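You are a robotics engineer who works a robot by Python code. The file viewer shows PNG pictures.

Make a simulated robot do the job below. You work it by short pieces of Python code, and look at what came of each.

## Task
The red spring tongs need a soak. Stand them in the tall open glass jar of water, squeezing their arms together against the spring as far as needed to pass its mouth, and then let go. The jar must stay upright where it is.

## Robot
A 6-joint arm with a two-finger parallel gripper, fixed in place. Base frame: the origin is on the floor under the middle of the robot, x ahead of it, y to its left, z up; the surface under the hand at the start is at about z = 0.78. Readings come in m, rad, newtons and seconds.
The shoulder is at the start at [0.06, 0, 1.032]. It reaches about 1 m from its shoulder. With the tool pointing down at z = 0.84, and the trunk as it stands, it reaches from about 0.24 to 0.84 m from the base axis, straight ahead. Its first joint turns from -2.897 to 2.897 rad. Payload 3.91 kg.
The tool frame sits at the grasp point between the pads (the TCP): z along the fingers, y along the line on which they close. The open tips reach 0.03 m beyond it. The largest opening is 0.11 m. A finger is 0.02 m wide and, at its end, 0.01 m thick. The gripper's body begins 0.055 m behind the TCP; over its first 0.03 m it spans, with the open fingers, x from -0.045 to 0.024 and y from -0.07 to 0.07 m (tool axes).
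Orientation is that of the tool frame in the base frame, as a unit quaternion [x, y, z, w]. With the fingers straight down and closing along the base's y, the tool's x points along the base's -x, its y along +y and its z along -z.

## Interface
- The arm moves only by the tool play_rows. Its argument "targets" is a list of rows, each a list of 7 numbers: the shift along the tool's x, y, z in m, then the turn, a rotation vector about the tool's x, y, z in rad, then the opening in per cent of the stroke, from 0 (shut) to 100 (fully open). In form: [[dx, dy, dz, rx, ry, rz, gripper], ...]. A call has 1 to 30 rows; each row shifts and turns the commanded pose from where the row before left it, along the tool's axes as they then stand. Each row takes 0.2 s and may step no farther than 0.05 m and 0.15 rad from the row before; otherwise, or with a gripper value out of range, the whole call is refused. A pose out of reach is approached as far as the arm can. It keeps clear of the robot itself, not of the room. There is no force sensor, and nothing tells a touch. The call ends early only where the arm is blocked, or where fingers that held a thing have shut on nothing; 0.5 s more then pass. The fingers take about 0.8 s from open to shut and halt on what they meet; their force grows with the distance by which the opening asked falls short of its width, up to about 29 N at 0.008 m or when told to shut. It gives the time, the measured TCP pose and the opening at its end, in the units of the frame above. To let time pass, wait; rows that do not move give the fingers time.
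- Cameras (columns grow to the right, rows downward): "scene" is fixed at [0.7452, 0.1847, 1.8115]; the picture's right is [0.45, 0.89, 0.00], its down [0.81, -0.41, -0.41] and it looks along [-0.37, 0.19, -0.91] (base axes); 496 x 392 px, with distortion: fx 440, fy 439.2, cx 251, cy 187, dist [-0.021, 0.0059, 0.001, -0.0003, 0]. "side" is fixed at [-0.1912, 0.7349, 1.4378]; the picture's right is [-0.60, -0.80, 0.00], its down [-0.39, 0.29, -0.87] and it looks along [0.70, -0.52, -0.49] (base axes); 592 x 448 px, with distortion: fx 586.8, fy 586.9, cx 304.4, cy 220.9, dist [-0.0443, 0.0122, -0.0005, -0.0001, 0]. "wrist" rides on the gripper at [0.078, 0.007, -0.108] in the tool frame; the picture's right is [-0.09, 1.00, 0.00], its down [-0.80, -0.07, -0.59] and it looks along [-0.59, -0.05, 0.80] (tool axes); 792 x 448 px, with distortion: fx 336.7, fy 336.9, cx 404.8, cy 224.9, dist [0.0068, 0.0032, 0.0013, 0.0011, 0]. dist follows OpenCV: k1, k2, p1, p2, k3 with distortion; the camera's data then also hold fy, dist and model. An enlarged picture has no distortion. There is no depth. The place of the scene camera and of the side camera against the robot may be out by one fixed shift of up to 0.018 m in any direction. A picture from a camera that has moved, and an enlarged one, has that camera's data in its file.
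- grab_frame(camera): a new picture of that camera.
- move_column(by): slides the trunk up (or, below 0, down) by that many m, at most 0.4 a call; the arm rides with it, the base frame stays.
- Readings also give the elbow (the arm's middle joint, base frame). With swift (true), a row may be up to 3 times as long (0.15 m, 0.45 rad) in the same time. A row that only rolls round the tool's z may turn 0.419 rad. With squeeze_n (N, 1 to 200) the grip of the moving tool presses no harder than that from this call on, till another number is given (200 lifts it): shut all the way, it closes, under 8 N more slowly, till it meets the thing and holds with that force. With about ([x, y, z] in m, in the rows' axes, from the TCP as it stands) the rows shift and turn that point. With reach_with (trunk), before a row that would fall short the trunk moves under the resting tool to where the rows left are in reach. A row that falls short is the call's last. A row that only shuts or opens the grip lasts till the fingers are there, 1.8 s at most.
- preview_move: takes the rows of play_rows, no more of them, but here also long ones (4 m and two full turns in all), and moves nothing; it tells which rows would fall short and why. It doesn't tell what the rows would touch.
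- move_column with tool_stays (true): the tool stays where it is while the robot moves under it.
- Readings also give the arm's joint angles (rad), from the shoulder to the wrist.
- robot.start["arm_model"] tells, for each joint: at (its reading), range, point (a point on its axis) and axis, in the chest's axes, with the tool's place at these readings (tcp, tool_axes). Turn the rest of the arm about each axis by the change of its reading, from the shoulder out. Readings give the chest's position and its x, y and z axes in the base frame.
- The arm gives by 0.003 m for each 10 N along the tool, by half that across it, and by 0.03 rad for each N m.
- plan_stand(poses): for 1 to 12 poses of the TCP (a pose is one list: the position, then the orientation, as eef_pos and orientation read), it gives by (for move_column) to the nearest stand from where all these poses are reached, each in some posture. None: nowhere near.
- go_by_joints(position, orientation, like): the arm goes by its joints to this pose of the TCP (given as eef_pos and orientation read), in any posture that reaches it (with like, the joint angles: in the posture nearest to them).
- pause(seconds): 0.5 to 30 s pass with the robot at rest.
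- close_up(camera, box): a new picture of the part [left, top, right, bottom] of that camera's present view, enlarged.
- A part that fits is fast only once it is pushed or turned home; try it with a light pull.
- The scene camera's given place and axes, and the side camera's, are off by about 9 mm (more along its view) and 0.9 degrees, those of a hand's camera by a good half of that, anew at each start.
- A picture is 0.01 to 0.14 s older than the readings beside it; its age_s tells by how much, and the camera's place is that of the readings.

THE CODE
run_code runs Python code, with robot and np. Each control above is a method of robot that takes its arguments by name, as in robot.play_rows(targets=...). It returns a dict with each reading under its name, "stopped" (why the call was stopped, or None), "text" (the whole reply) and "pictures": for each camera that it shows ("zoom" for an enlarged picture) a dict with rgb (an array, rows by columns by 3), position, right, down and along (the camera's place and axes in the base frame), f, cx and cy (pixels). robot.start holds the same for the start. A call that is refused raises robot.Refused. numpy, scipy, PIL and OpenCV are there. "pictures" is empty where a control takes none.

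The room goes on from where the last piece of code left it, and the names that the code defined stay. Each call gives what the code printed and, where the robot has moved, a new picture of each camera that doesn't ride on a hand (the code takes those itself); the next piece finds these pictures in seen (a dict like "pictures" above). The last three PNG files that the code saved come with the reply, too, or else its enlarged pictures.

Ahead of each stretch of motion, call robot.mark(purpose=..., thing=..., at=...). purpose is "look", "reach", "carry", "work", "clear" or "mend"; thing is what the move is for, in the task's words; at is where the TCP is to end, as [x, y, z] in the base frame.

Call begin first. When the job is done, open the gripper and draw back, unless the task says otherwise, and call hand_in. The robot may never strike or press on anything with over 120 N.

Request:
begin()

```text
The code runs in /workdir/runs/start0.
time_s: 0.0
eef_pos: [0.4821, 0.1909, 1.1992]
orientation: [0.001, 1.0, 0.0, -0.001]
opening: 0.1098
joint angles: [-0.565, 0.344, 0.0, 1.227, 0.0, 1.573, 0.564]
elbow: [0.1421, 0.0524, 1.4539]
trunk travel left (down, up): [-0.447, 0.093]
chest position: [0.0015, 0.0004, 1.0313]
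chest axes: [[1.0, 0.0004, -0.0007], [-0.0004, 1.0, -0.0006], [0.0007, 0.0006, 1.0]]
at 0 s; pictures: scene, side
```

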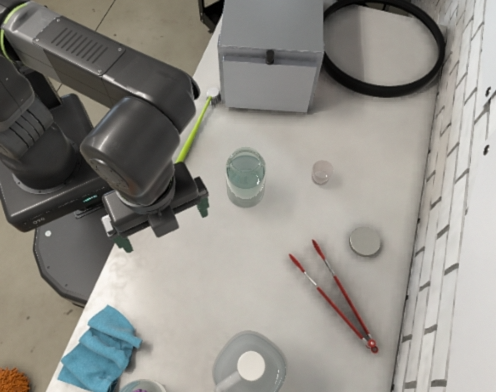

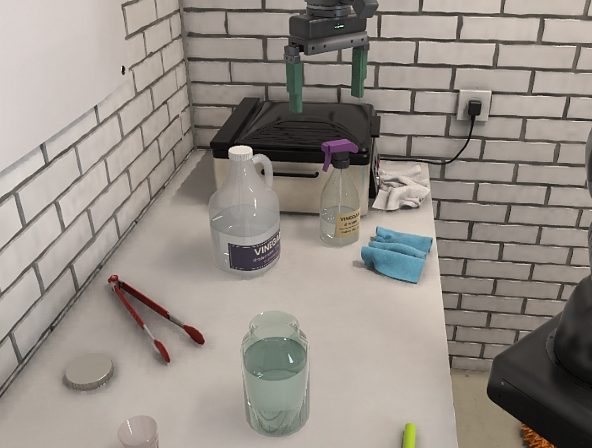

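```python
from PIL import Image
import cv2
print({k:v for k,v in robot.start.items() if k not in('pictures','text')})
for k,p in robot.start['pictures'].items():
    print(k,{a:b for a,b in p.items() if a!='rgb'})
def save(p,name):
    Image.fromarray(np.asarray(p['rgb']).astype('uint8')).save(name)
z1=robot.close_up(camera='scene',box=[270,220,410,370])['pictures']
print(z1.keys())
z1=z1['zoom'];save(z1,'z1.png')
z2=robot.close_up(camera='side',box=[90,260,220,380])['pictures']['zoom'];save(z2,'z2.png')
w=robot.grab_frame(camera='wrist')['pictures']['wrist'];save(w,'w.png')
for p in(z1,z2,w):print(p['rgb'].shape,{a:b for a,b in p.items() if a!='rgb'})
```

```text
{'stopped': None, 'time_s': 0.0, 'eef_pos': [0.4821, 0.1909, 1.1992], 'orientation': [0.001, 1.0, 0.0, -0.001], 'opening': 0.1098, 'joint angles': [-0.565, 0.344, 0.0, 1.227, 0.0, 1.573, 0.564], 'elbow': [0.1421, 0.0524, 1.4539], 'trunk travel left (down, up)': [-0.447, 0.093], 'chest position': [0.0015, 0.0004, 1.0313], 'chest axes': [[1.0, 0.0004, -0.0007], [-0.0004, 1.0, -0.0006], [0.0007, 0.0006, 1.0]], 'arm_model': {'at': [-0.56461, 0.34331, 0.0, 1.22644, 0.0, 1.57202, 0.56426], 'range': [[-2.86234, 2.86234], [-1.46608, 2.05949], [0.0, 0.0], [0.03491, 2.6529], [-2.86234, 2.86234], [-2.00713, 2.00713], [-3.00197, 3.00197]], 'point': [[0.0594, -0.0006, -0.1798], [0.0593, -0.0007, 0.0002], [0.0959, 0.0225, 0.1217], [0.1415, 0.0513, 0.422], [0.2389, 0.113, 0.3722], [0.4806, 0.189, 0.3727], [0.4806, 0.1891, 0.3027]], 'axis': [[0.0007, 0.0006, -1.0], [-0.5351, 0.8448, 0.0002], [0.0, 0.0, 0.0], [-0.5351, 0.8448, 0.0002], [0.8448, 0.5351, 0.0021], [-0.5351, 0.8448, 0.0001], [0.0007, 0.0006, -1.0]], 'slides': [False, False, False, False, False, False, False], 'tcp': [0.4807, 0.1891, 0.1677], 'tool_axes': [[-1.0, -0.0003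, -0.0007], [-0.0004, 1.0, 0.0006], [0.0007, 0.0006, -1.0]]}}
scene {'position': array([0.7452, 0.1847, 1.8115]), 'right': array([0.4546, 0.8907, 0.    ]), 'down': array([ 0.8121, -0.4145, -0.4107]), 'along': array([-0.3658,  0.1867, -0.9118]), 'f': 440.0, 'cx': 251.0, 'cy': 187.0, 'fy': 439.2, 'dist': array([-0.021 ,  0.0059,  0.001 , -0.0003,  0.    ]), 'model': 'radial', 'age_s': 0.021}
wrist {'position': array([0.4035, 0.1987, 1.3087]), 'right': array([ 8.740e-02,  9.962e-01, -3.000e-04]), 'down': array([ 0.8013, -0.0702,  0.5942]), 'along': array([ 0.5918, -0.0522, -0.8044]), 'f': 336.7, 'cx': 404.8, 'cy': 224.9, 'fy': 336.9, 'dist': array([0.0068, 0.0032, 0.0013, 0.0011, 0.    ]), 'model': 'radial', 'age_s': 0.034}
side {'position': array([-0.1912,  0.7349,  1.4378]), 'right': array([-0.5987, -0.801 ,  0.    ]), 'down': array([-0.3938,  0.2943, -0.8708]), 'along': array([ 0.6975, -0.5213, -0.4916]), 'f': 586.8, 'cx': 304.4, 'cy': 220.9, 'fy': 586.9, 'dist': array([-0.0443,  0.0122, -0.0005, -0.0001,  0.    ]), 'model': 'radial', 'age_s': 0.016}
dict_keys(['zoom'])
(388, 496, 3) {'position': array([0.7452, 0.1847, 1.8115]), 'right': array([0.4546, 0.8907, 0.    ]), 'down': array([ 0.8121, -0.4145, -0.4107]), 'along': array([-0.3658,  0.1867, -0.9118]), 'f': 1129.2, 'cx': 18.3, 'cy': -84.8, 'age_s': 0.021}
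(450, 592, 3) {'position': array([-0.1912,  0.7349,  1.4378]), 'right': array([-0.5987, -0.801 ,  0.    ]), 'down': array([-0.3938,  0.2943, -0.8708]), 'along': array([ 0.6975, -0.5213, -0.4916]), 'f': 2175.4, 'cx': 853.6, 'cy': -145.1, 'age_s': 0.016}
(448, 792, 3) {'position': array([0.4035, 0.1987, 1.3087]), 'right': array([ 8.740e-02,  9.962e-01, -3.000e-04]), 'down': array([ 0.8013, -0.0702,  0.5942]), 'along': array([ 0.5918, -0.0522, -0.8044]), 'f': 336.7, 'cx': 404.8, 'cy': 224.9, 'fy': 336.9, 'dist': array([0.0068, 0.0032, 0.0013, 0.0011, 0.    ]), 'model': 'radial', 'age_s': 0.034}
at 0 s; pictures: z1.png, z2.png, w.png
```

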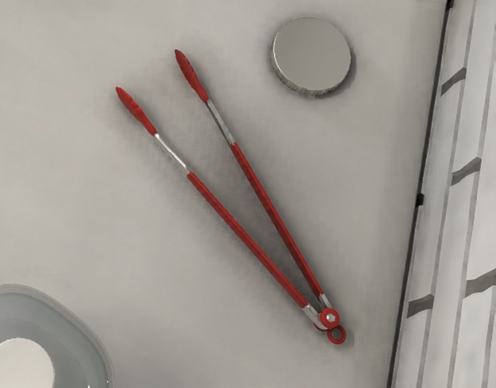

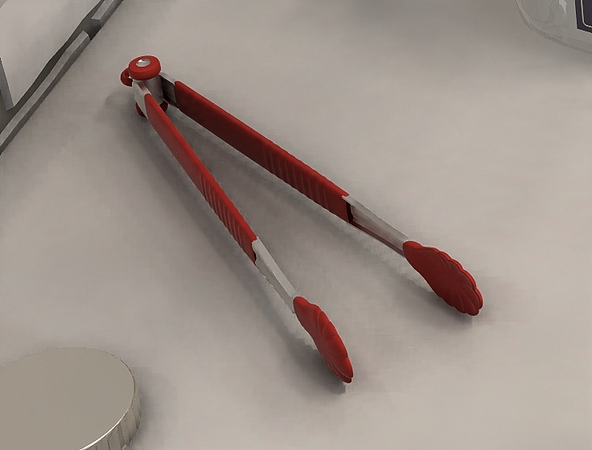

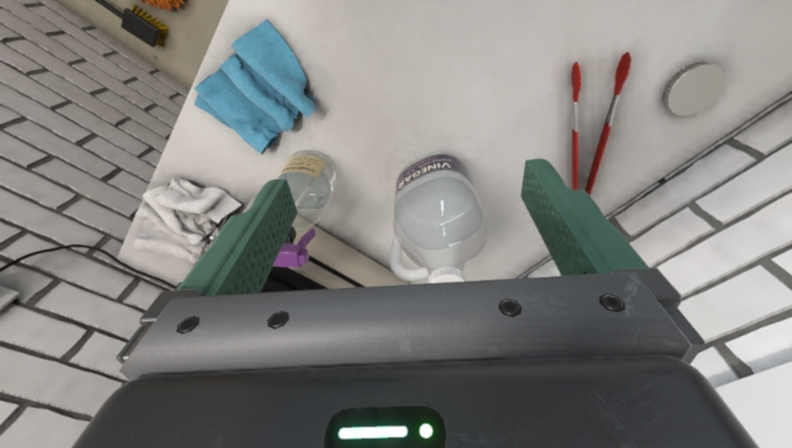

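```python
j1=robot.close_up(camera='scene',box=[205,138,290,215])['pictures']['zoom'];
j2=robot.close_up(camera='side',box=[190,300,370,440])['pictures']['zoom'];
def up(p,name,s=2):
    im=Image.fromarray(np.asarray(p['rgb']).astype('uint8'));im=im.resize((im.width*s,im.height*s),Image.BICUBIC);im.save(name)
up(j1,'j1.png');up(j2,'j2.png');up(robot.start['pictures']['scene'],'s.png')
for p in(j1,j2):print(p['rgb'].shape,{a:b for a,b in p.items() if a!='rgb'})
```

```text
(388, 496, 3) {'position': array([0.7452, 0.1847, 1.8115]), 'right': array([0.4546, 0.8907, 0.    ]), 'down': array([ 0.8121, -0.4145, -0.4107]), 'along': array([-0.3658,  0.1867, -0.9118]), 'f': 2209.7, 'cx': 265.5, 'cy': 246.8, 'age_s': 0.021}
(450, 592, 3) {'position': array([-0.1912,  0.7349,  1.4378]), 'right': array([-0.5987, -0.801 ,  0.    ]), 'down': array([-0.3938,  0.2943, -0.8708]), 'along': array([ 0.6975, -0.5213, -0.4916]), 'f': 1864.9, 'cx': 374.2, 'cy': -251.7, 'age_s': 0.016}
at 0 s; pictures: j1.png, j2.png, s.png
```

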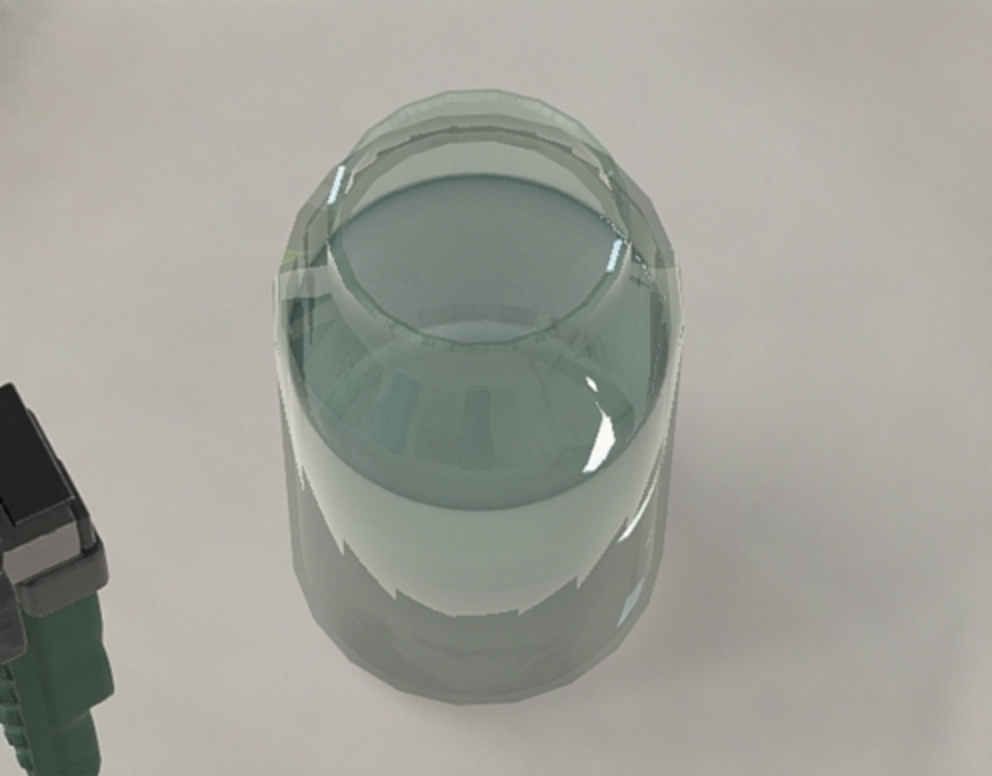

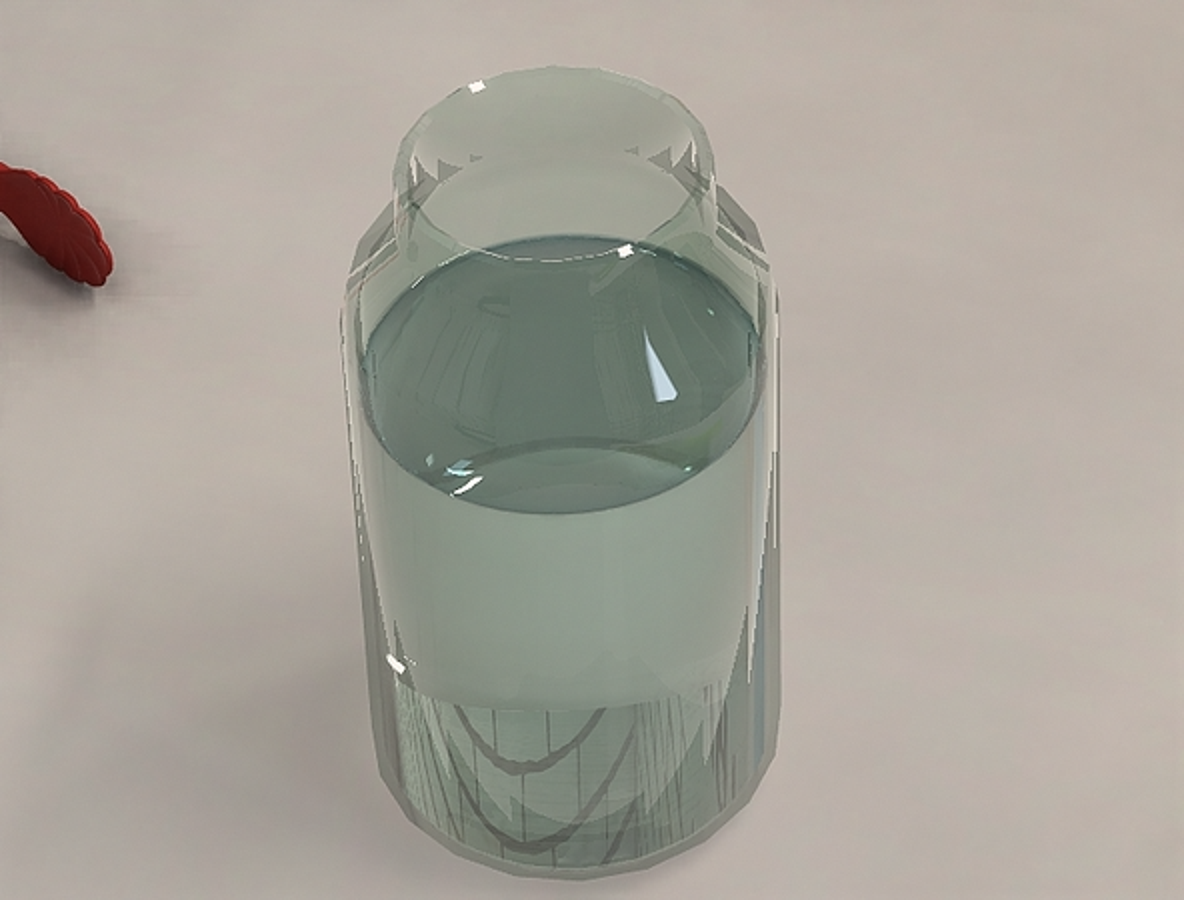

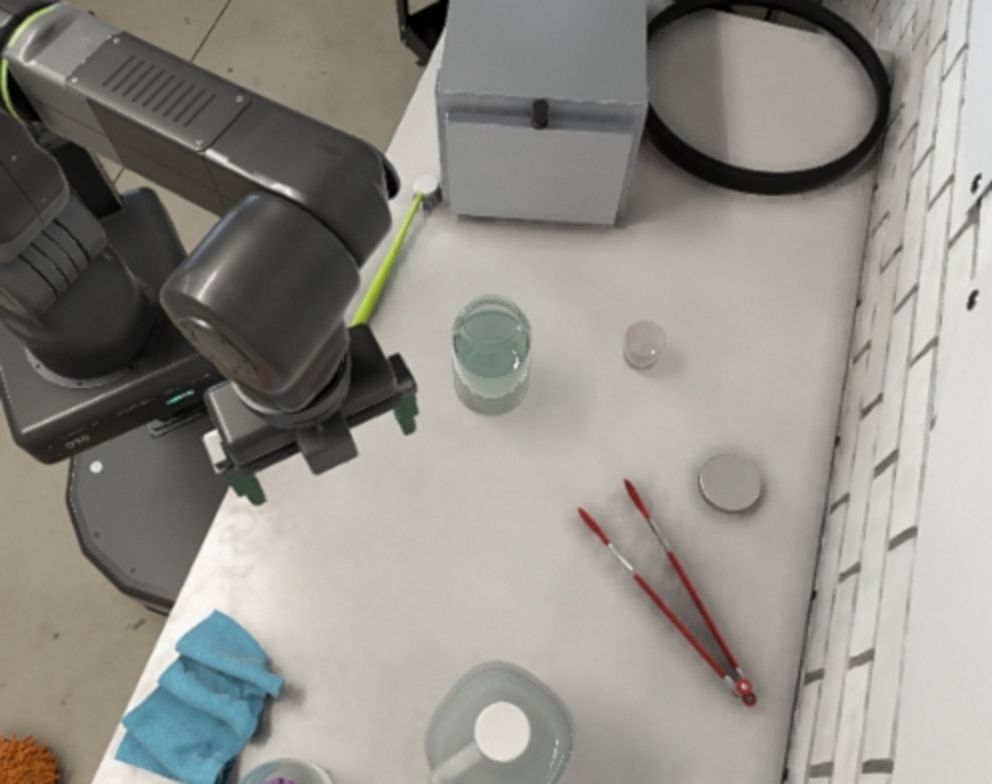

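```python
from scipy.spatial.transform import Rotation as Rot
def ray(p,u,v):
    K=np.array([[p['f'],0,p['cx']],[0,p.get('fy',p['f']),p['cy']],[0,0,1.]])
    d=np.array(p.get('dist',np.zeros(5)),float)
    x,y=cv2.undistortPoints(np.array([[[u,v]]],float),K,d)[0,0]
    r=x*np.array(p['right'])+y*np.array(p['down'])+np.array(p['along'])
    return np.array(p['position']),r/np.linalg.norm(r)
def proj(p,X):
    X=np.atleast_2d(X)-p['position']
    c=np.stack([X@p['right'],X@p['down'],X@p['along']],1)
    K=np.array([[p['f'],0,p['cx']],[0,p.get('fy',p['f']),p['cy']],[0,0,1.]])
    d=np.array(p.get('dist',np.zeros(5)),float)
    return cv2.projectPoints(c,np.zeros(3),np.zeros(3),K,d)[0][:,0]
def onz(p,u,v,z):
    o,r=ray(p,u,v);return o+r*(z-o[2])/r[2]
def tri(*obs):
    A=np.zeros((3,3));b=np.zeros(3);rs=[]
    for p,u,v in obs:
        o,r=ray(p,u,v);M=np.eye(3)-np.outer(r,r);A+=M;b+=M@o;rs.append((o,M))
    X=np.linalg.solve(A,b)
    return X.round(4),[round(float(np.linalg.norm(M@(X-o))),4) for o,M in rs]
np.set_printoptions(precision=4,suppress=True)
S=robot.start['pictures']['scene'];D=robot.start['pictures']['side'];W0=w
print('rim',tri((j1,480/2,218/2),(j2,554/2,163/2)))
print('hinge top',tri((z1,330,318),(z2,144,62)))
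print('tipA(-y)',tri((z1,117,88),(z2,478,308)),tri((z1,117,88),(z2,478,308),(w,576,62)))
print('tipB(+y)',tri((z1,176,50),(z2,350,378)),tri((z1,176,50),(z2,350,378),(w,628,53)))
print('neckA',tri((z1,156,134),(z2,408,243)),tri((z1,156,134),(z2,408,243),(w,576,102)))
print('neckB',tri((z1,208,101),(z2,298,298)),tri((z1,208,101),(z2,298,298),(w,616,95)))
print('gripA',tri((z1,189,173),(z2,347,197)),tri((z1,189,173),(z2,347,197),(w,576,131)))
print('gripB',tri((z1,233,144),(z2,256,239)),tri((z1,233,144),(z2,256,239),(w,608,125)))
print('lid',tri((S,365.5,241),(D,88,368)),tri((S,365.5,241),(D,88,368),(w,696,89)))
print('vinegar cap',tri((S,251,366),(D,240.5,150)))
print('cup',tri((S,322,170),(D,138,431)))
for u,v in[(880,180),(835,470),(790,750)]:print('wall',onz(S,u/2,v/2,.78))
for u,v in[(440,50),(230,480),(100,770)]:print('edge',onz(S,u/2,v/2,.78))
print('fingers', tri((S,408/2,430/2),(D,296,111)), tri((S,255/2,500/2),(D,358,97)))
```

```text
rim (array([0.3269, 0.3919, 0.9258]), [0.0059, 0.0059])
hinge top (array([0.7944, 0.4655, 0.7747]), [0.002, 0.002])
tipA(-y) (array([0.5299, 0.4064, 0.76  ]), [0.0053, 0.0053]) (array([0.5252, 0.4164, 0.7734]), [0.0177, 0.0046, 0.0188])
tipB(+y) (array([0.5225, 0.475 , 0.7605]), [0.0045, 0.0045]) (array([0.5181, 0.4839, 0.7759]), [0.0173, 0.0064, 0.0194])
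neckA (array([0.5855, 0.4151, 0.7657]), [0.0039, 0.0039]) (array([0.5803, 0.425 , 0.7795]), [0.0169, 0.0059, 0.0193])
neckB (array([0.5803, 0.4742, 0.7658]), [0.0034, 0.0034]) (array([0.575 , 0.4826, 0.78  ]), [0.0159, 0.0061, 0.0183])
gripA (array([0.6313, 0.424 , 0.7684]), [0.0045, 0.0045]) (array([0.6256, 0.4337, 0.7821]), [0.0172, 0.0055, 0.0192])
gripB (array([0.6266, 0.4734, 0.7695]), [0.0041, 0.0041]) (array([0.6205, 0.4818, 0.7831]), [0.0163, 0.0051, 0.0181])
lid (array([0.5858, 0.5901, 0.7613]), [0.004, 0.004]) (array([0.5788, 0.5967, 0.7777]), [0.0173, 0.006, 0.0189])
vinegar cap (array([0.7216, 0.2013, 1.0017]), [0.004, 0.004])
cup (array([0.3812, 0.5825, 0.7984]), [0.0061, 0.0061])
wall [0.3052 1.0189 0.78  ]
wall [0.6327 0.7016 0.78  ]
wall [0.8711 0.4705 0.78  ]
edge [-0.2034  0.5611  0.78  ]
edge [0.307  0.0354 0.78  ]
edge [ 0.5511 -0.2011  0.78  ]
fingers (array([0.4921, 0.2344, 1.1498]), [0.0045, 0.0045]) (array([0.4929, 0.1066, 1.1487]), [0.0074, 0.0074])
at 0 s; pictures: none, as the robot has not moved
```

```python
g1=robot.close_up(camera='scene',box=[90,165,220,262])['pictures']['zoom'];
g2=robot.close_up(camera='side',box=[250,0,410,122])['pictures']['zoom'];
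g3=robot.close_up(camera='wrist',box=[500,35,780,200])['pictures']['zoom'];
up(g1,'g1.png');up(g2,'g2.png');up(g3,'g3.png')
for p in(g1,g2,g3):print(p['rgb'].shape,{a:b for a,b in p.items() if a!='rgb'})
```

```text
(388, 496, 3) {'position': array([0.7452, 0.1847, 1.8115]), 'right': array([0.4546, 0.8907, 0.    ]), 'down': array([ 0.8121, -0.4145, -0.4107]), 'along': array([-0.3658,  0.1867, -0.9118]), 'f': 1673.5, 'cx': 613.7, 'cy': 92.9, 'age_s': 0.021}
(450, 592, 3) {'position': array([-0.1912,  0.7349,  1.4378]), 'right': array([-0.5987, -0.801 ,  0.    ]), 'down': array([-0.3938,  0.2943, -0.8708]), 'along': array([ 0.6975, -0.5213, -0.4916]), 'f': 2141.1, 'cx': 201.7, 'cy': 811.5, 'age_s': 0.016}
(447, 792, 3) {'position': array([0.4035, 0.1987, 1.3087]), 'right': array([ 0.0874,  0.9962, -0.0003]), 'down': array([ 0.8013, -0.0702,  0.5942]), 'along': array([ 0.5918, -0.0522, -0.8044]), 'f': 914.1, 'cx': -233.9, 'cy': 514.5, 'age_s': 0.034}
at 0 s; pictures: g1.png, g2.png, g3.png
```

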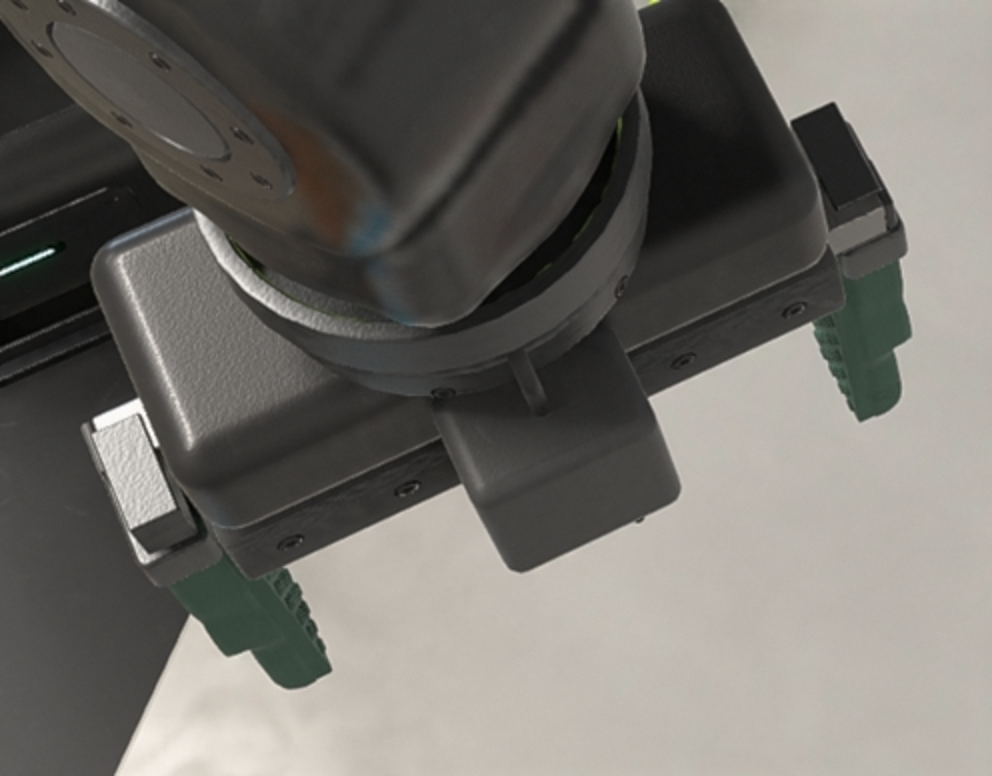

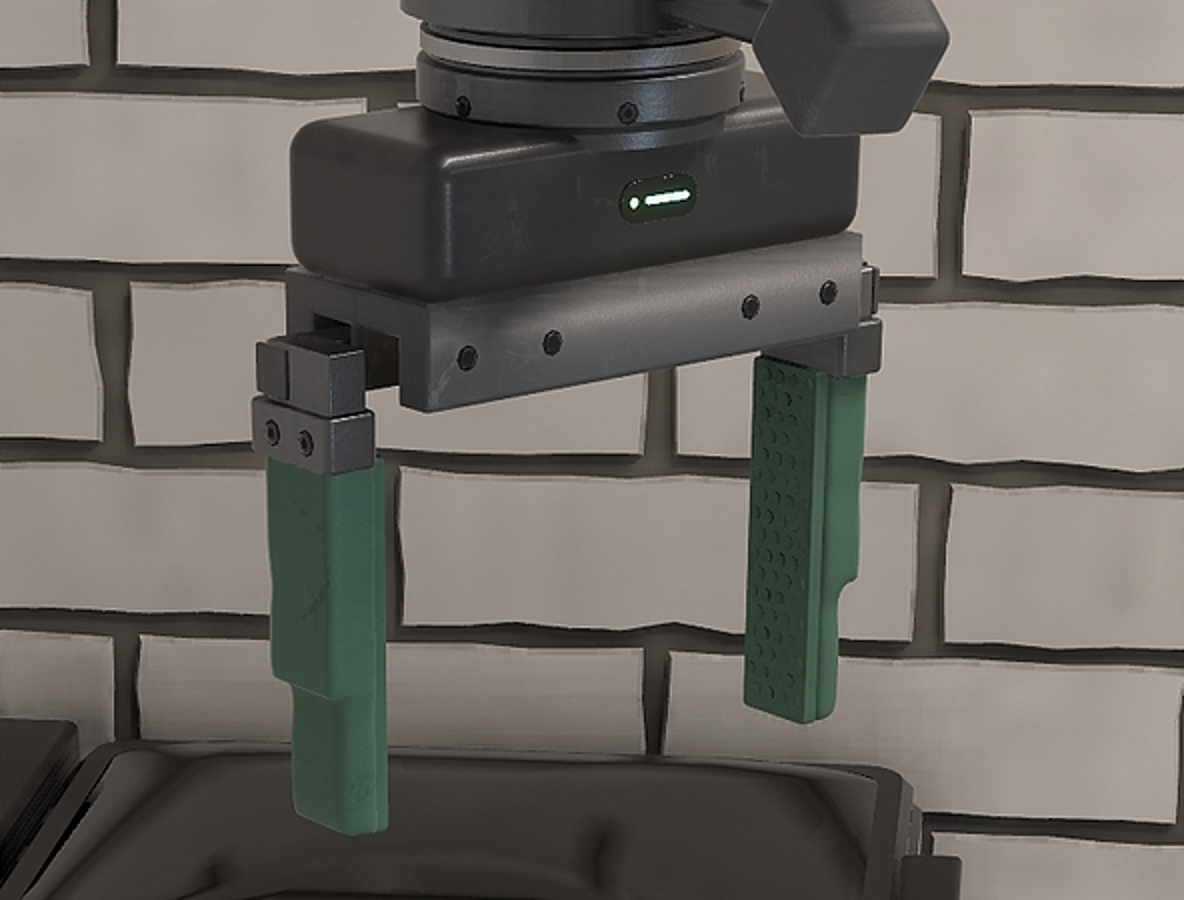

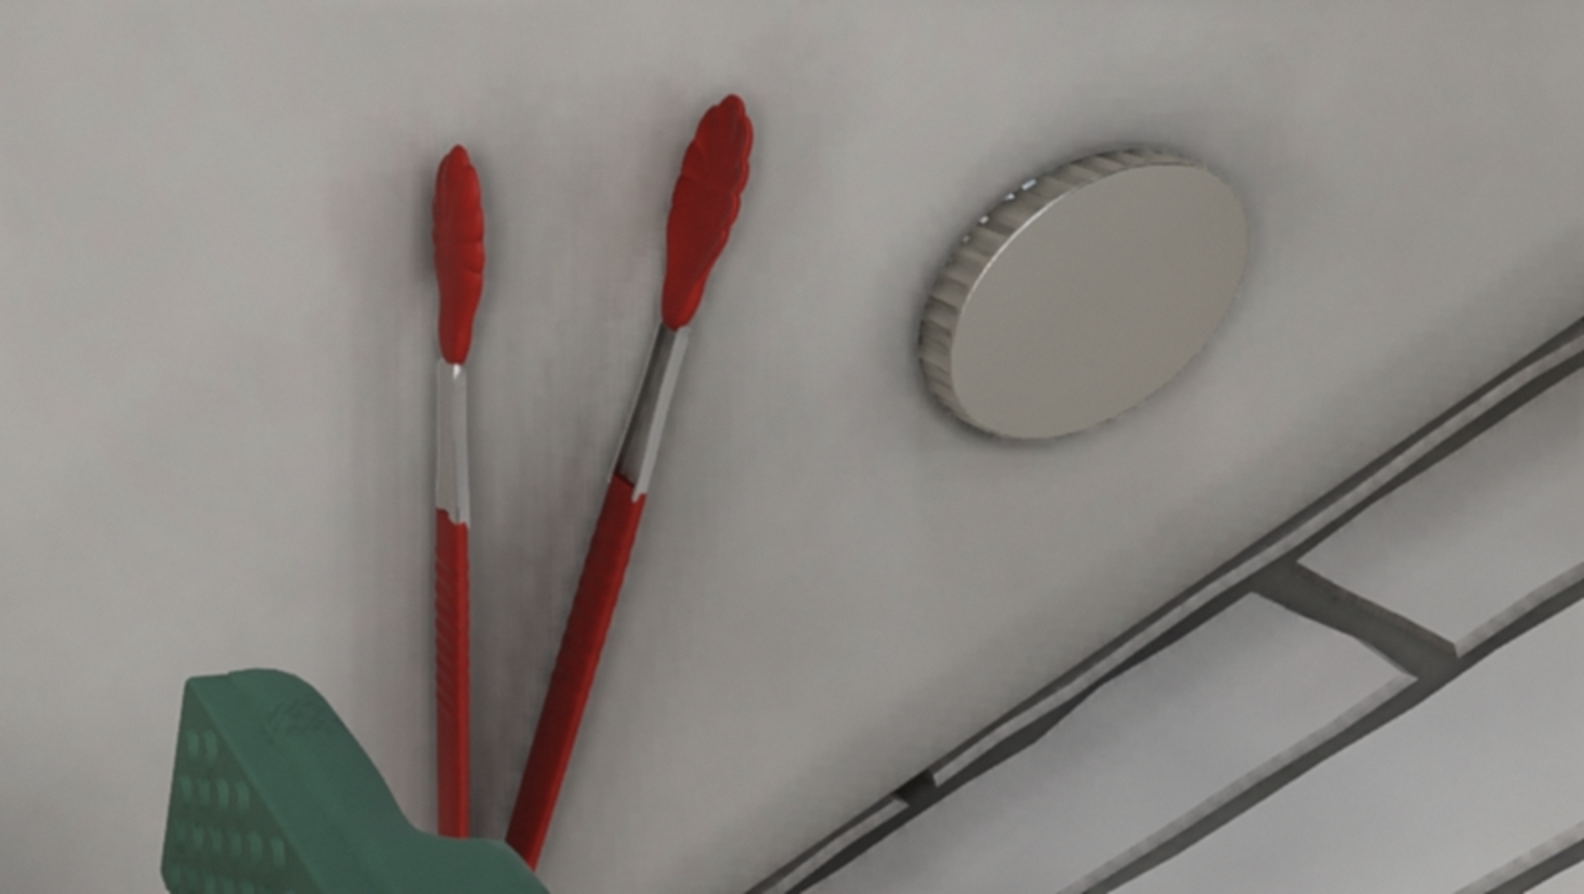

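```python
from scipy.optimize import least_squares
def pose(r): return np.array(r['eef_pos']),Rot.from_quat(r['orientation']).as_matrix()
P0=pose(robot.start)
CI={'scene':0,'side':1,'wrist':2}
def corr(p,cam,c,P=None):
    d=c[6*CI[cam]:6*CI[cam]+6];q=dict(p)
    t,rv=d[:3],d[3:]
    if cam=='wrist': t=P[1]@t;rv=P[1]@rv
    else: t=t+c[18:21]
    Rm=Rot.from_rotvec(rv).as_matrix()
    q['position']=p['position']+t
    for k in('right','down','along'):q[k]=Rm@p[k]
    return q
# tool obs: (pic,cam,pose,fn(params)->tool pt,u,v,sigma px)
def F(*a): return lambda s:np.array(a)
def SC(sx,i): return lambda s:np.array([sx*s[0],[s[1],s[2],-s[2],-s[1]][i],s[3]])
TO=[(g1,'scene',P0,F(-.01,.055,.03),431,210.5,2),(g1,'scene',P0,F(-.01,-.055,.03),165.5,335.5,2),
(g2,'side',P0,F(-.01,-.055,.03),372.5,353,2),(g2,'side',P0,F(.01,-.055,.03),403,362,2),(g2,'side',P0,F(.01,.055,.03),193.5,414.5,2),
(g3,'wrist',P0,F(.01,.055,.03),94,339.5,4),(w,'wrist',P0,F(.01,-.055,.03),287,180,2)]
for i,(u,v) in enumerate([(467,357),(552,342),(750,306),(828,292)]):TO.append((g2,'side',P0,SC(1,i),u/2,v/2,1.5))
for i,(u,v) in enumerate([(612,302),(510,308),(278,319),(188,324)]):TO.append((w,'wrist',P0,SC(1,i),u,v,2))
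for i,(u,v) in enumerate([(794,311),(683,361),(407,489),(290,542)]):TO.append((g1,'scene',P0,SC(-1,i),u/2,v/2,1.5))
def o(p,cam,u,v,s=2,P=P0): return (p,cam,P,u,v,s)
FE={'rim':[o(j1,'scene',240,109),o(j2,'side',277,81.5)],
'hinge':[o(z1,'scene',330.5,318.5,1),o(z2,'side',144,62)],
'tipA':[o(z1,'scene',116.5,87.5),o(z2,'side',480,308,4),o(g3,'wrist',229,72.5)],
'tipB':[o(z1,'scene',176,49.5),o(z2,'side',351,376,4),o(g3,'wrist',367,47.5)],
'neckA':[o(z1,'scene',156,134),o(z2,'side',406,243,3),o(g3,'wrist',228,182)],
'neckB':[o(z1,'scene',208,101),o(z2,'side',298,297,3),o(g3,'wrist',339,164)],
'gripA':[o(z1,'scene',189,173,1),o(z2,'side',347,197),o(g3,'wrist',230,261,1.5)],
'gripB':[o(z1,'scene',234,143.5,1),o(z2,'side',256,239),o(g3,'wrist',319,249,1.5)],
'lid':[o(z1,'scene',312,54,1),o(D,'side',88,367,1),o(g3,'wrist',549,151)],
'cap':[o(S,'scene',251,366,1),o(D,'side',240.5,150,1)],
}
def BA():
    names=list(FE)
    X0=np.concatenate([tri(*[(a[0],a[3],a[4]) for a in FE[n]])[0] for n in names])
    x0=np.r_[np.zeros(21),.02,.05,.03,-.063,X0]
    sig=np.r_[[.006]*3,[.01]*3,[.006]*3,[.01]*3,[.003]*3,[.006]*3,[.009]*3]
    def res(x):
        c=x[:21];s=x[21:25];r=[c/sig]
        for p,cam,P,fn,u,v,sg in TO:
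            r.append((proj(corr(p,cam,c,P),P[0]+P[1]@fn(s))[0]-[u,v])/sg)
        for i,n in enumerate(names):
            for p,cam,P,u,v,sg in FE[n]:
                r.append((proj(corr(p,cam,c,P),x[25+3*i:28+3*i])[0]-[u,v])/sg)
        return np.concatenate(r)
    sol=least_squares(res,x0,x_scale=.01,loss='soft_l1')
    sd=np.sqrt(np.diag(np.linalg.inv(sol.jac.T@sol.jac)))
    print('rms',np.sqrt(np.mean(sol.fun**2)),'max',np.abs(sol.fun).max());print(sol.x[:21].reshape(-1,3),sol.x[21:25])
    PT={n:sol.x[25+3*i:28+3*i] for i,n in enumerate(names)}
    for i,n in enumerate(names):print(n,PT[n],sd[25+3*i:28+3*i])
    return sol.x[:21],PT,sol
C,PT,sol=BA()
print(sol.fun.round(1))
```

```text
rms 0.5792441497073443 max 3.3589278957192676
[[-0.004   0.0033 -0.0202]
 [ 0.0241  0.0168 -0.0065]
 [ 0.0026 -0.0021  0.0046]
 [-0.0016 -0.0186 -0.0007]
 [ 0.0021  0.0007  0.0001]
 [ 0.008   0.0018  0.0043]
 [-0.0022  0.0022 -0.0055]] [ 0.0234  0.0453  0.0249 -0.0626]
rim [0.3231 0.4064 0.9506] [0.0018 0.0018 0.0028]
hinge [0.7705 0.4757 0.8172] [0.0032 0.0027 0.0046]
tipA [0.5171 0.421  0.7986] [0.0022 0.0021 0.0043]
tipB [0.5112 0.4867 0.7995] [0.0023 0.0025 0.0043]
neckA [0.5712 0.4293 0.8044] [0.0024 0.0021 0.0043]
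neckB [0.5664 0.4854 0.8049] [0.0024 0.0024 0.0042]
gripA [0.6146 0.4374 0.8081] [0.0025 0.0022 0.0042]
gripB [0.611  0.4849 0.809 ] [0.0025 0.0024 0.0042]
lid [0.5715 0.5963 0.8009] [0.0026 0.0031 0.0044]
cap [0.7026 0.2206 1.032 ] [0.0024 0.0017 0.003 ]
[-0.7  0.6 -3.4  2.4  1.7 -0.6  0.4 -0.3  0.8 -0.2 -1.9 -0.1  0.7  0.2
  0.   1.3  0.3  0.7 -0.2  0.2 -0.6 -0.8  0.5  0.4 -1.  -0.4 -0.4 -0.3
  0.4  0.4 -0.5 -0.4 -0.3 -0.4 -0.8 -0.3 -0.2 -0.1 -0.2  0.2  0.3  0.3
  0.4  0.   0.3  0.1 -0.3  0.2  0.2  0.1  0.2  0.1  0.4  0.1  0.5 -0.1
 -0.3  0.  -0.3 -0.1 -0.  -0.1  0.  -0.   0.  -0.1 -0.   0.1  0.  -0.
 -0.1 -0.  -0.1 -0.1  0.3 -0.4 -0.2 -0.  -0.3 -0.2  0.   0.1  0.1  0.2
  0.1 -0.5  0.1 -0.5 -0.1 -0.1 -0.1  0.6 -0.4  0.6  0.2 -0.2  0.3 -0.1
  0.5 -0.1 -0.2  0.2 -0.4  0.2 -0.5  0.5  0.5 -0.1  0.6 -0.1 -0.  -0.2
  0. ]
at 0 s; pictures: none, as the robot has not moved
```

```python
Sc=corr(S,'scene',C);Dc=corr(D,'side',C)
for u,v in[(880,180),(835,470),(790,750)]:print('wall',onz(Sc,u/2,v/2,.78))
for u,v in[(455,215),(615,225)]:print('box bottom',onz(Sc,u/2,v/2,.78))
for z in(.95,1.,1.05):print('box top',onz(Sc,438/2,92/2,z),onz(Sc,646/2,104/2,z))
for u,v in[(425,190),(360,320)]:print('brush',onz(Sc,u/2,v/2,.79))
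for u,v in[(440,50),(230,480),(100,770)]:print('edge',onz(Sc,u/2,v/2,.78))
# jar overlay
def circ(c,r,z):
    a=np.linspace(0,2*np.pi,73);return np.c_[c[0]+r*np.cos(a),c[1]+r*np.sin(a),a*0+z]
def overlay(p,curves,name,s=2):
    im=cv2.resize(np.asarray(p['rgb']).astype('uint8'),None,fx=s,fy=s,interpolation=cv2.INTER_CUBIC)
    for X in curves:
        for u,v in proj(p,X): cv2.circle(im,(int(round(u*s)),int(round(v*s))),1,(0,0,255),-1)
    Image.fromarray(im).save(name)
J=PT['rim']
cs=[circ(J,.0335,J[2]),circ(J,.046,.782),circ(J,.046,.91)]
overlay(corr(j1,'scene',C),cs,'o1.png');overlay(corr(j2,'side',C),cs,'o2.png')
AM=robot.start['arm_model'];CH=np.array(robot.start['chest position'])
idx=[0,1,3,4,5,6];lo=np.array(AM['range'])[idx,0];hi=np.array(AM['range'])[idx,1]
def fk(q,ch=CH,allp=False):
    R=np.eye(3);t=np.zeros(3);pts=[]
    for k,i in enumerate(idx):
        a=np.array(AM['axis'][i]);a=a/np.linalg.norm(a);p=np.array(AM['point'][i]);pts.append(R@p+t+ch)
        Ri=Rot.from_rotvec(a*(q[k]-AM['at'][i])).as_matrix()
        t=t+R@(p-Ri@p);R=R@Ri
    out=(R@np.array(AM['tcp'])+t+ch,R@np.array(AM['tool_axes']).T)
    return out+(pts,) if allp else out
def ik(p,R,q0,ch=CH):
    def f(q):
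        a,b=fk(q,ch);return np.r_[a-p,.3*Rot.from_matrix(b@R.T).as_rotvec()]
    s=least_squares(f,np.clip(q0,lo+1e-6,hi-1e-6),bounds=(lo,hi));return s.x,np.linalg.norm(s.fun)
Rd=np.diag([-1.,1,-1])
def RR(az,pitch): return Rot.from_euler('z',az,degrees=True).as_matrix()@Rot.from_euler('y',-pitch,degrees=True).as_matrix()@Rd
q0=np.array(AM['at'])[idx]
for ln in(0,4,6,8,10,12):
    print(ln,ik(np.array([.703,.47,.813]),RR(4.9,ln),q0),ik(np.array([.69,.47,.90]),RR(4.9,ln),q0))
for az in(5,20,30,40,58,80,100):
    for z in(1.17,.98):
        R=RR(az,98);p=np.r_[J[:2],z]-R[:,2]*.015
        q,e=ik(p,R,np.array([-1,0,2.2,-2.2 if az<58 else 2.2,1.3,1.]));q2,e2=ik(p,R,np.array([-1,0,2.2,0,-1.3,0.]))
        print(az,z,q.round(2),round(e,3),q2.round(2),round(e2,3),fk(q2,allp=True)[2][4])
```

```text
wall [0.2865 1.0538 0.78  ]
wall [0.6142 0.7268 0.78  ]
wall [0.8474 0.4939 0.78  ]
box bottom [0.067  0.4808 0.78  ]
box bottom [0.1822 0.6713 0.78  ]
box top [0.0022 0.4954 0.95  ] [0.136  0.7183 0.95  ]
box top [0.0462 0.4771 1.    ] [0.172  0.6867 1.    ]
box top [0.0903 0.4588 1.05  ] [0.2081 0.6551 1.05  ]
brush [0.0164 0.4593 0.79  ]
brush [0.1669 0.2957 0.79  ]
edge [-0.224   0.5973  0.78  ]
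edge [0.2922 0.0712 0.78  ]
edge [ 0.5316 -0.1585  0.78  ]
0 (array([-0.7145,  1.5729,  0.0349, -0.0007,  1.5266,  0.629 ]), np.float64(0.004385986350705915)) (array([-0.7248,  1.4483,  0.0655,  0.    ,  1.6289,  0.6393]), np.float64(2.758424062338082e-07))
4 (array([-0.7246,  1.5291,  0.1405, -0.0421,  1.4171,  0.6444]), np.float64(7.679840915352715e-10)) (array([-0.7358,  1.3785,  0.2249, -0.0424,  1.4838,  0.6528]), np.float64(4.1094622080454985e-12))
6 (array([-0.73  ,  1.4979,  0.2154, -0.0645,  1.346 ,  0.6563]), np.float64(6.400505020337921e-10)) (array([-0.7414,  1.3514,  0.2889, -0.0645,  1.4196,  0.6629]), np.float64(7.82032343832188e-10))
8 (array([-0.7354,  1.4717,  0.2805, -0.088 ,  1.2801,  0.6705]), np.float64(3.000354876577174e-08)) (array([-0.7469,  1.3275,  0.3468, -0.0875,  1.3587,  0.6751]), np.float64(1.8784662824561277e-12))
10 (array([-0.7408,  1.4489,  0.3391, -0.113 ,  1.2179,  0.6871]), np.float64(2.663090095596954e-10)) (array([-0.7525,  1.3061,  0.4003, -0.1117,  1.3002,  0.6895]), np.float64(8.152708185098042e-09))
12 (array([-0.7462,  1.4288,  0.3928, -0.1397,  1.1584,  0.7063]), np.float64(1.8546651668951885e-12)) (array([-0.758 ,  1.2868,  0.4503, -0.1372,  1.2437,  0.7061]), np.float64(3.068905556610349e-10))
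5 1.17 [-1.41  0.53  2.   -1.86  1.54  2.55] 0.0 [-1.49  0.48  1.68  1.36 -1.51 -0.96] 0.0 [0.1061 0.3875 1.1393]
5 0.98 [-1.41  1.    2.02 -1.83  1.67  3.  ] 0.005 [-1.49  0.96  1.7   1.36 -1.62 -0.48] 0.0 [0.1061 0.3875 0.9494]
20 1.17 [-1.29  0.44  2.13 -2.19  1.37  2.68] 0.0 [-1.47  0.4   1.84  1.18 -1.32 -0.83] 0.0 [0.1184 0.3319 1.1393]
20 0.98 [-1.3   0.94  2.12 -2.18  1.63  3.  ] 0.03 [-1.48  0.94  1.86  1.12 -1.56 -0.31] 0.0 [0.1184 0.3319 0.9494]
30 1.17 [-1.16  0.39  2.18 -2.47  1.26  2.8 ] 0.0 [-1.44  0.35  1.93  1.01 -1.19 -0.71] 0.0 [0.1344 0.2975 1.1393]
30 0.98 [-1.17  0.92  2.17 -2.49  1.64  3.  ] 0.041 [-1.46  0.95  1.96  0.92 -1.57 -0.19] 0.0 [0.1344 0.2975 0.9494]
40 1.17 [-1.01  0.34  2.2  -2.8   1.14  2.95] 0.0 [-1.39  0.31  2.02  0.79 -1.09 -0.55] 0.0 [0.1562 0.2664 1.1393]
40 0.98 [-0.99  0.95  2.2  -2.86  1.7   3.  ] 0.045 [-1.4   0.96  2.05  0.7  -1.61 -0.08] 0.0 [0.1562 0.2664 0.9494]
58 1.17 [-0.76  0.42  2.19  2.86  1.25  3.  ] 0.091 [-1.23  0.3   2.15  0.25 -1.03 -0.16] 0.0 [0.2077 0.2217 1.1394]
58 0.98 [-0.73  1.04  2.18  2.83  1.8   3.  ] 0.037 [-1.23  1.    2.18  0.22 -1.74  0.01] 0.0 [0.2077 0.2217 0.9494]
80 1.17 [-0.8   0.52  2.18  2.76  1.39  3.  ] 0.142 [-0.9   0.37  2.2  -0.53 -1.21  0.28] 0.0 [0.2853 0.1919 1.1394]
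80 0.98 [-0.57  1.08  2.07  2.36  1.75  3.  ] 0.059 [-0.9   1.    2.22 -0.5  -1.77 -0.03] 0.0 [0.2853 0.1919 0.9494]
100 1.17 [-0.58  0.76  2.13  2.2   1.74  3.  ] 0.19 [-0.65  0.48  2.09 -1.09 -1.44  0.51] 0.0 [0.3609 0.1919 1.1394]
100 0.98 [-0.52  1.11  1.96  2.04  1.74  3.  ] 0.101 [-0.65  0.99  2.11 -1.09 -1.69  0.04] 0.0 [0.3609 0.1919 0.9494]
at 0 s; pictures: o1.png, o2.png
```

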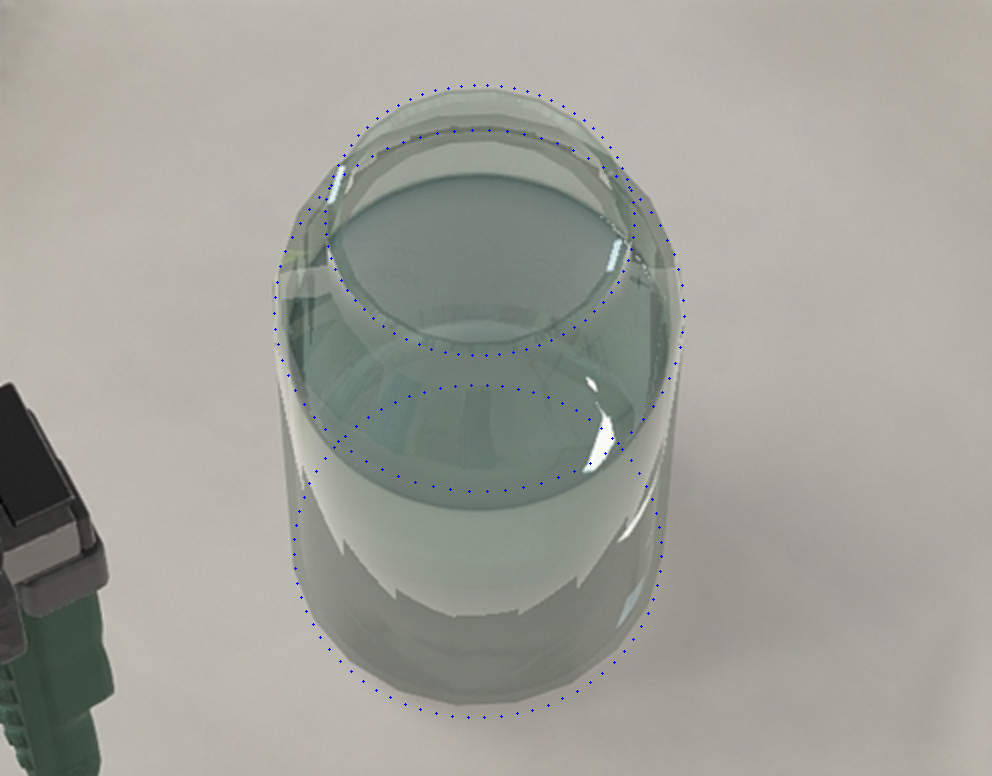

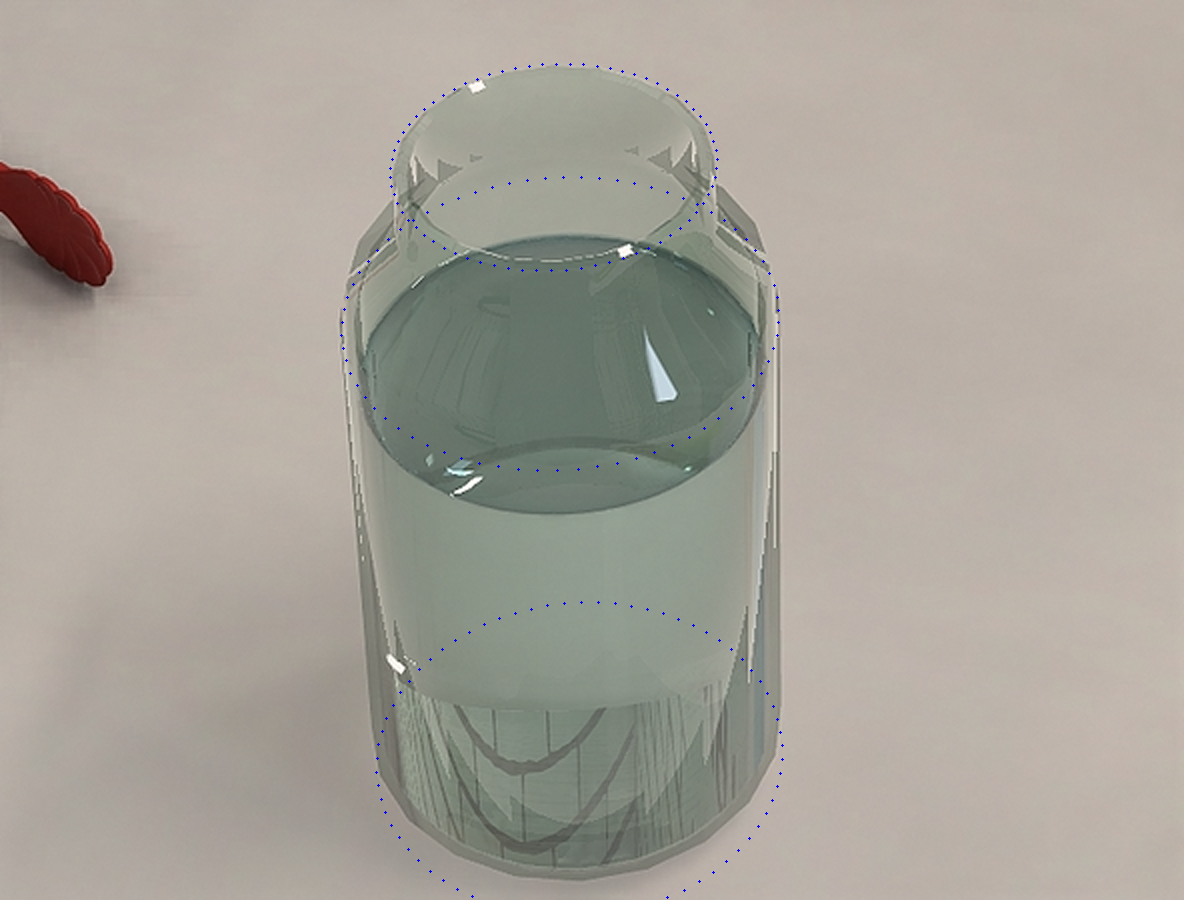

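```python
from scipy.spatial.transform import Slerp
def rows_from(P,poses,grips):
    p,R=P;out=[]
    if np.isscalar(grips):grips=[grips]*len(poses)
    for (q,Q),g in zip(poses,grips):
        out.append([float(x) for x in np.r_[R.T@(q-p),Rot.from_matrix(R.T@Q).as_rotvec(),g]]);p,R=q,Q
    return out
def bez(pts,t):
    pts=[np.array(p,float) for p in pts]
    while len(pts)>1:pts=[(1-t)*a+t*b for a,b in zip(pts,pts[1:])]
    return pts[0]
def path(P,ctrl,R1,n,ease=.6):
    sl=Slerp([0,1],Rot.from_matrix([P[1],R1]));u=np.arange(1,n+1)/n
    t=np.clip((1-ease)*u+ease*(3*u**2-2*u**3),0,1)
    return [(bez([P[0]]+list(ctrl),x),sl(x).as_matrix()) for x in t]
tm=(PT['tipA']+PT['tipB'])/2;ax=PT['hinge']-tm;ax[2]=0;L=np.linalg.norm(ax);ax/=L
AZ=np.degrees(np.arctan2(ax[1],ax[0]));print(L,AZ)
G=tm+ax*.19;G[2]=.815;RG=RR(AZ,5);PG=G-RG[:,2]*.075;print(G,PG)
ps=path(P0,[[.56,.38,1.17],PG-RG[:,2]*.14,PG],RG,14)
rows=rows_from(P0,ps,np.linspace(100,62,14))
for (p,R),r in zip(ps,rows):print(p,round(np.linalg.norm(r[:3]),3),'jug',round(np.linalg.norm(p[:2]-PT['cap'][:2]),3))
print(robot.preview_move(targets=rows+[[0,0,.075,0,0,0,62]])['text'])
RI=RR(50,95);PI=np.r_[J[:2],J[2]+.19+.035]-RI[:,2]*.016
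for lift in ([.68,.46,.92],[.66,.45,.96]):
    qa,e=ik(np.array(lift),RG,q0);qb,e2=ik(PI,RI,np.array([-1,0,2.2,0,-1.3,0.]));print(qa,qb,e,e2)
    tipT=RG.T@(tm-G)
    for t in np.linspace(0,1,11):
        p,R,pts=fk(qa+(qb-qa)*t,allp=True);tp=p+R@tipT
        print(round(t,1),p,tp,round(np.linalg.norm(tp[:2]-J[:2]),3),'wall',round((1.341-(p-R@tipT*.5)[:2].sum())/1.414,3))
```

```text
0.25726153026916937 4.87044622814912
[0.7035 0.47   0.815 ] [0.6969 0.4694 0.8897]
[0.491  0.2117 1.1955] 0.023 jug 0.212
[0.5043 0.2397 1.1886] 0.032 jug 0.199
[0.5215 0.2724 1.1777] 0.039 jug 0.188
[0.5422 0.307  1.162 ] 0.043 jug 0.182
[0.5655 0.3411 1.1412] 0.046 jug 0.183
[0.5899 0.3728 1.1155] 0.048 jug 0.189
[0.6142 0.4007 1.0858] 0.047 jug 0.201
[0.6367 0.4237 1.0533] 0.046 jug 0.214
[0.6564 0.4416 1.0195] 0.043 jug 0.226
[0.6721 0.4543 0.9861] 0.039 jug 0.236
[0.6836 0.4625 0.9549] 0.034 jug 0.243
[0.691  0.467  0.9275] 0.029 jug 0.247
[0.6951 0.469  0.9053] 0.023 jug 0.248
[0.6969 0.4694 0.8897] 0.016 jug 0.249
every row is in reach
[-0.7377  1.2872  0.3668 -0.0535  1.4195  0.659 ] [-1.3091  0.2367  2.0734  0.56   -0.9158 -0.4048] 2.81591406303902e-08 8.468717024596242e-11
0.0 [0.68 0.46 0.92] [0.4907 0.4439 0.904 ] 0.172 wall 0.07
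0.1 [0.6494 0.5087 0.9388] [0.4671 0.4665 0.902 ] 0.156 wall 0.05
0.2 [0.6119 0.5485 0.962 ] [0.4415 0.4888 0.9006] 0.144 wall 0.046
0.3 [0.5699 0.5769 0.9888] [0.4149 0.509  0.901 ] 0.138 wall 0.059
0.4 [0.5257 0.5924 1.0181] [0.3886 0.5249 0.9041] 0.135 wall 0.085
0.5 [0.4817 0.5938 1.0483] [0.3643 0.5342 0.9104] 0.134 wall 0.125
0.6 [0.4398 0.5808 1.0783] [0.3439 0.5343 0.9202] 0.13 wall 0.176
0.7 [0.4013 0.5535 1.1068] [0.3289 0.5232 0.933 ] 0.117 wall 0.237
0.8 [0.3671 0.5125 1.1327] [0.3203 0.4989 0.9483] 0.092 wall 0.305
0.9 [0.3376 0.459  1.1553] [0.3185 0.4601 0.9656] 0.054 wall 0.379
1.0 [0.3129 0.3942 1.1742] [0.3231 0.4065 0.9842] 0.0 wall 0.456
[-0.746   1.1755  0.4882 -0.0542  1.4103  0.6678] [-1.3091  0.2367  2.0734  0.56   -0.9158 -0.4048] 2.877879336227286e-13 8.468717024596242e-11
0.0 [0.66 0.45 0.96] [0.4707 0.4339 0.944 ] 0.15 wall 0.091
0.1 [0.629  0.4958 0.9727] [0.4467 0.4537 0.9362] 0.132 wall 0.074
0.2 [0.5923 0.5333 0.99  ] [0.4217 0.4738 0.929 ] 0.119 wall 0.071
0.3 [0.5519 0.5605 1.0112] [0.3966 0.4926 0.9237] 0.113 wall 0.083
0.4 [0.51   0.5756 1.0352] [0.3726 0.5082 0.9216] 0.113 wall 0.108
0.5 [0.4688 0.5777 1.0608] [0.351  0.5181 0.9232] 0.115 wall 0.146
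0.6 [0.4298 0.5663 1.0867] [0.3336 0.5199 0.9288] 0.114 wall 0.193
0.7 [0.3942 0.5416 1.1118] [0.3216 0.5113 0.9382] 0.105 wall 0.25
0.8 [0.3628 0.5039 1.1352] [0.3158 0.4903 0.9509] 0.084 wall 0.314
0.9 [0.3357 0.4544 1.1561] [0.3165 0.4556 0.9664] 0.05 wall 0.383
1.0 [0.3129 0.3942 1.1742] [0.3231 0.4065 0.9842] 0.0 wall 0.456
at 0 s; pictures: scene, side
```

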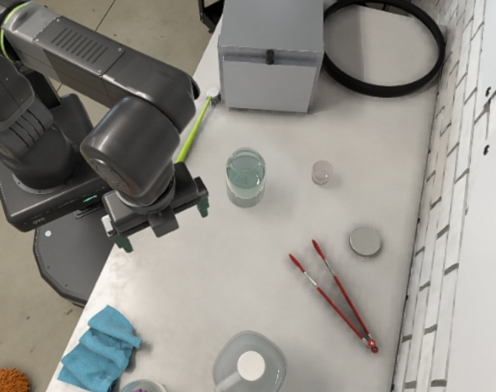

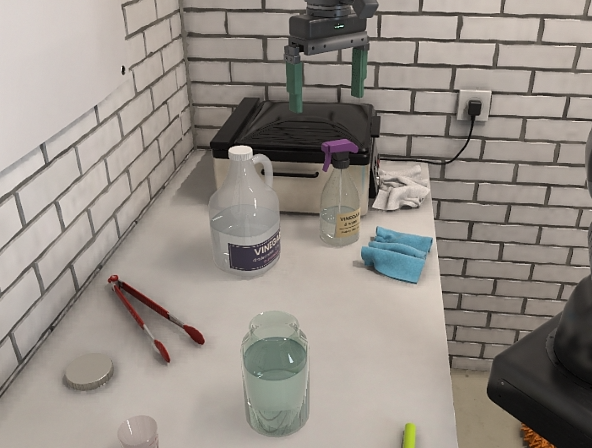

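```python
robot.mark(purpose='reach',thing='red spring tongs',at=[float(x) for x in G])
r1=robot.play_rows(targets=rows);print(r1['text'])
P1=pose(r1);CMD=ps[-1]
w1=robot.grab_frame(camera='wrist')['pictures']['wrist'];up(w1,'w1.png')
a1=robot.close_up(camera='side',box=[70,180,270,380])['pictures']['zoom'];up(a1,'a1.png')
b1=robot.close_up(camera='wrist',box=[270,30,590,210])['pictures']['zoom'];up(b1,'b1.png')
```

```text
time_s: 3.9
eef_pos: [0.6967, 0.4691, 0.8906]
orientation: [-0.042, 0.998, 0.001, 0.043]
opening: 0.0681
joint angles: [-0.731, 1.386, 0.0, 0.232, -0.052, 1.456, 0.649]
elbow: [0.3659, 0.2769, 1.1595]
joints allow a turn about the tool's z of: [2.269, -3.665]
trunk travel left (down, up): [-0.447, 0.093]
chest position: [0.0022, 0.001, 1.031]
chest axes: [[1.0, 0.0, -0.0016], [0.0, 1.0, -0.0018], [0.0016, 0.0018, 1.0]]
at 4 s; pictures: scene, side, w1.png, a1.png, b1.png
```

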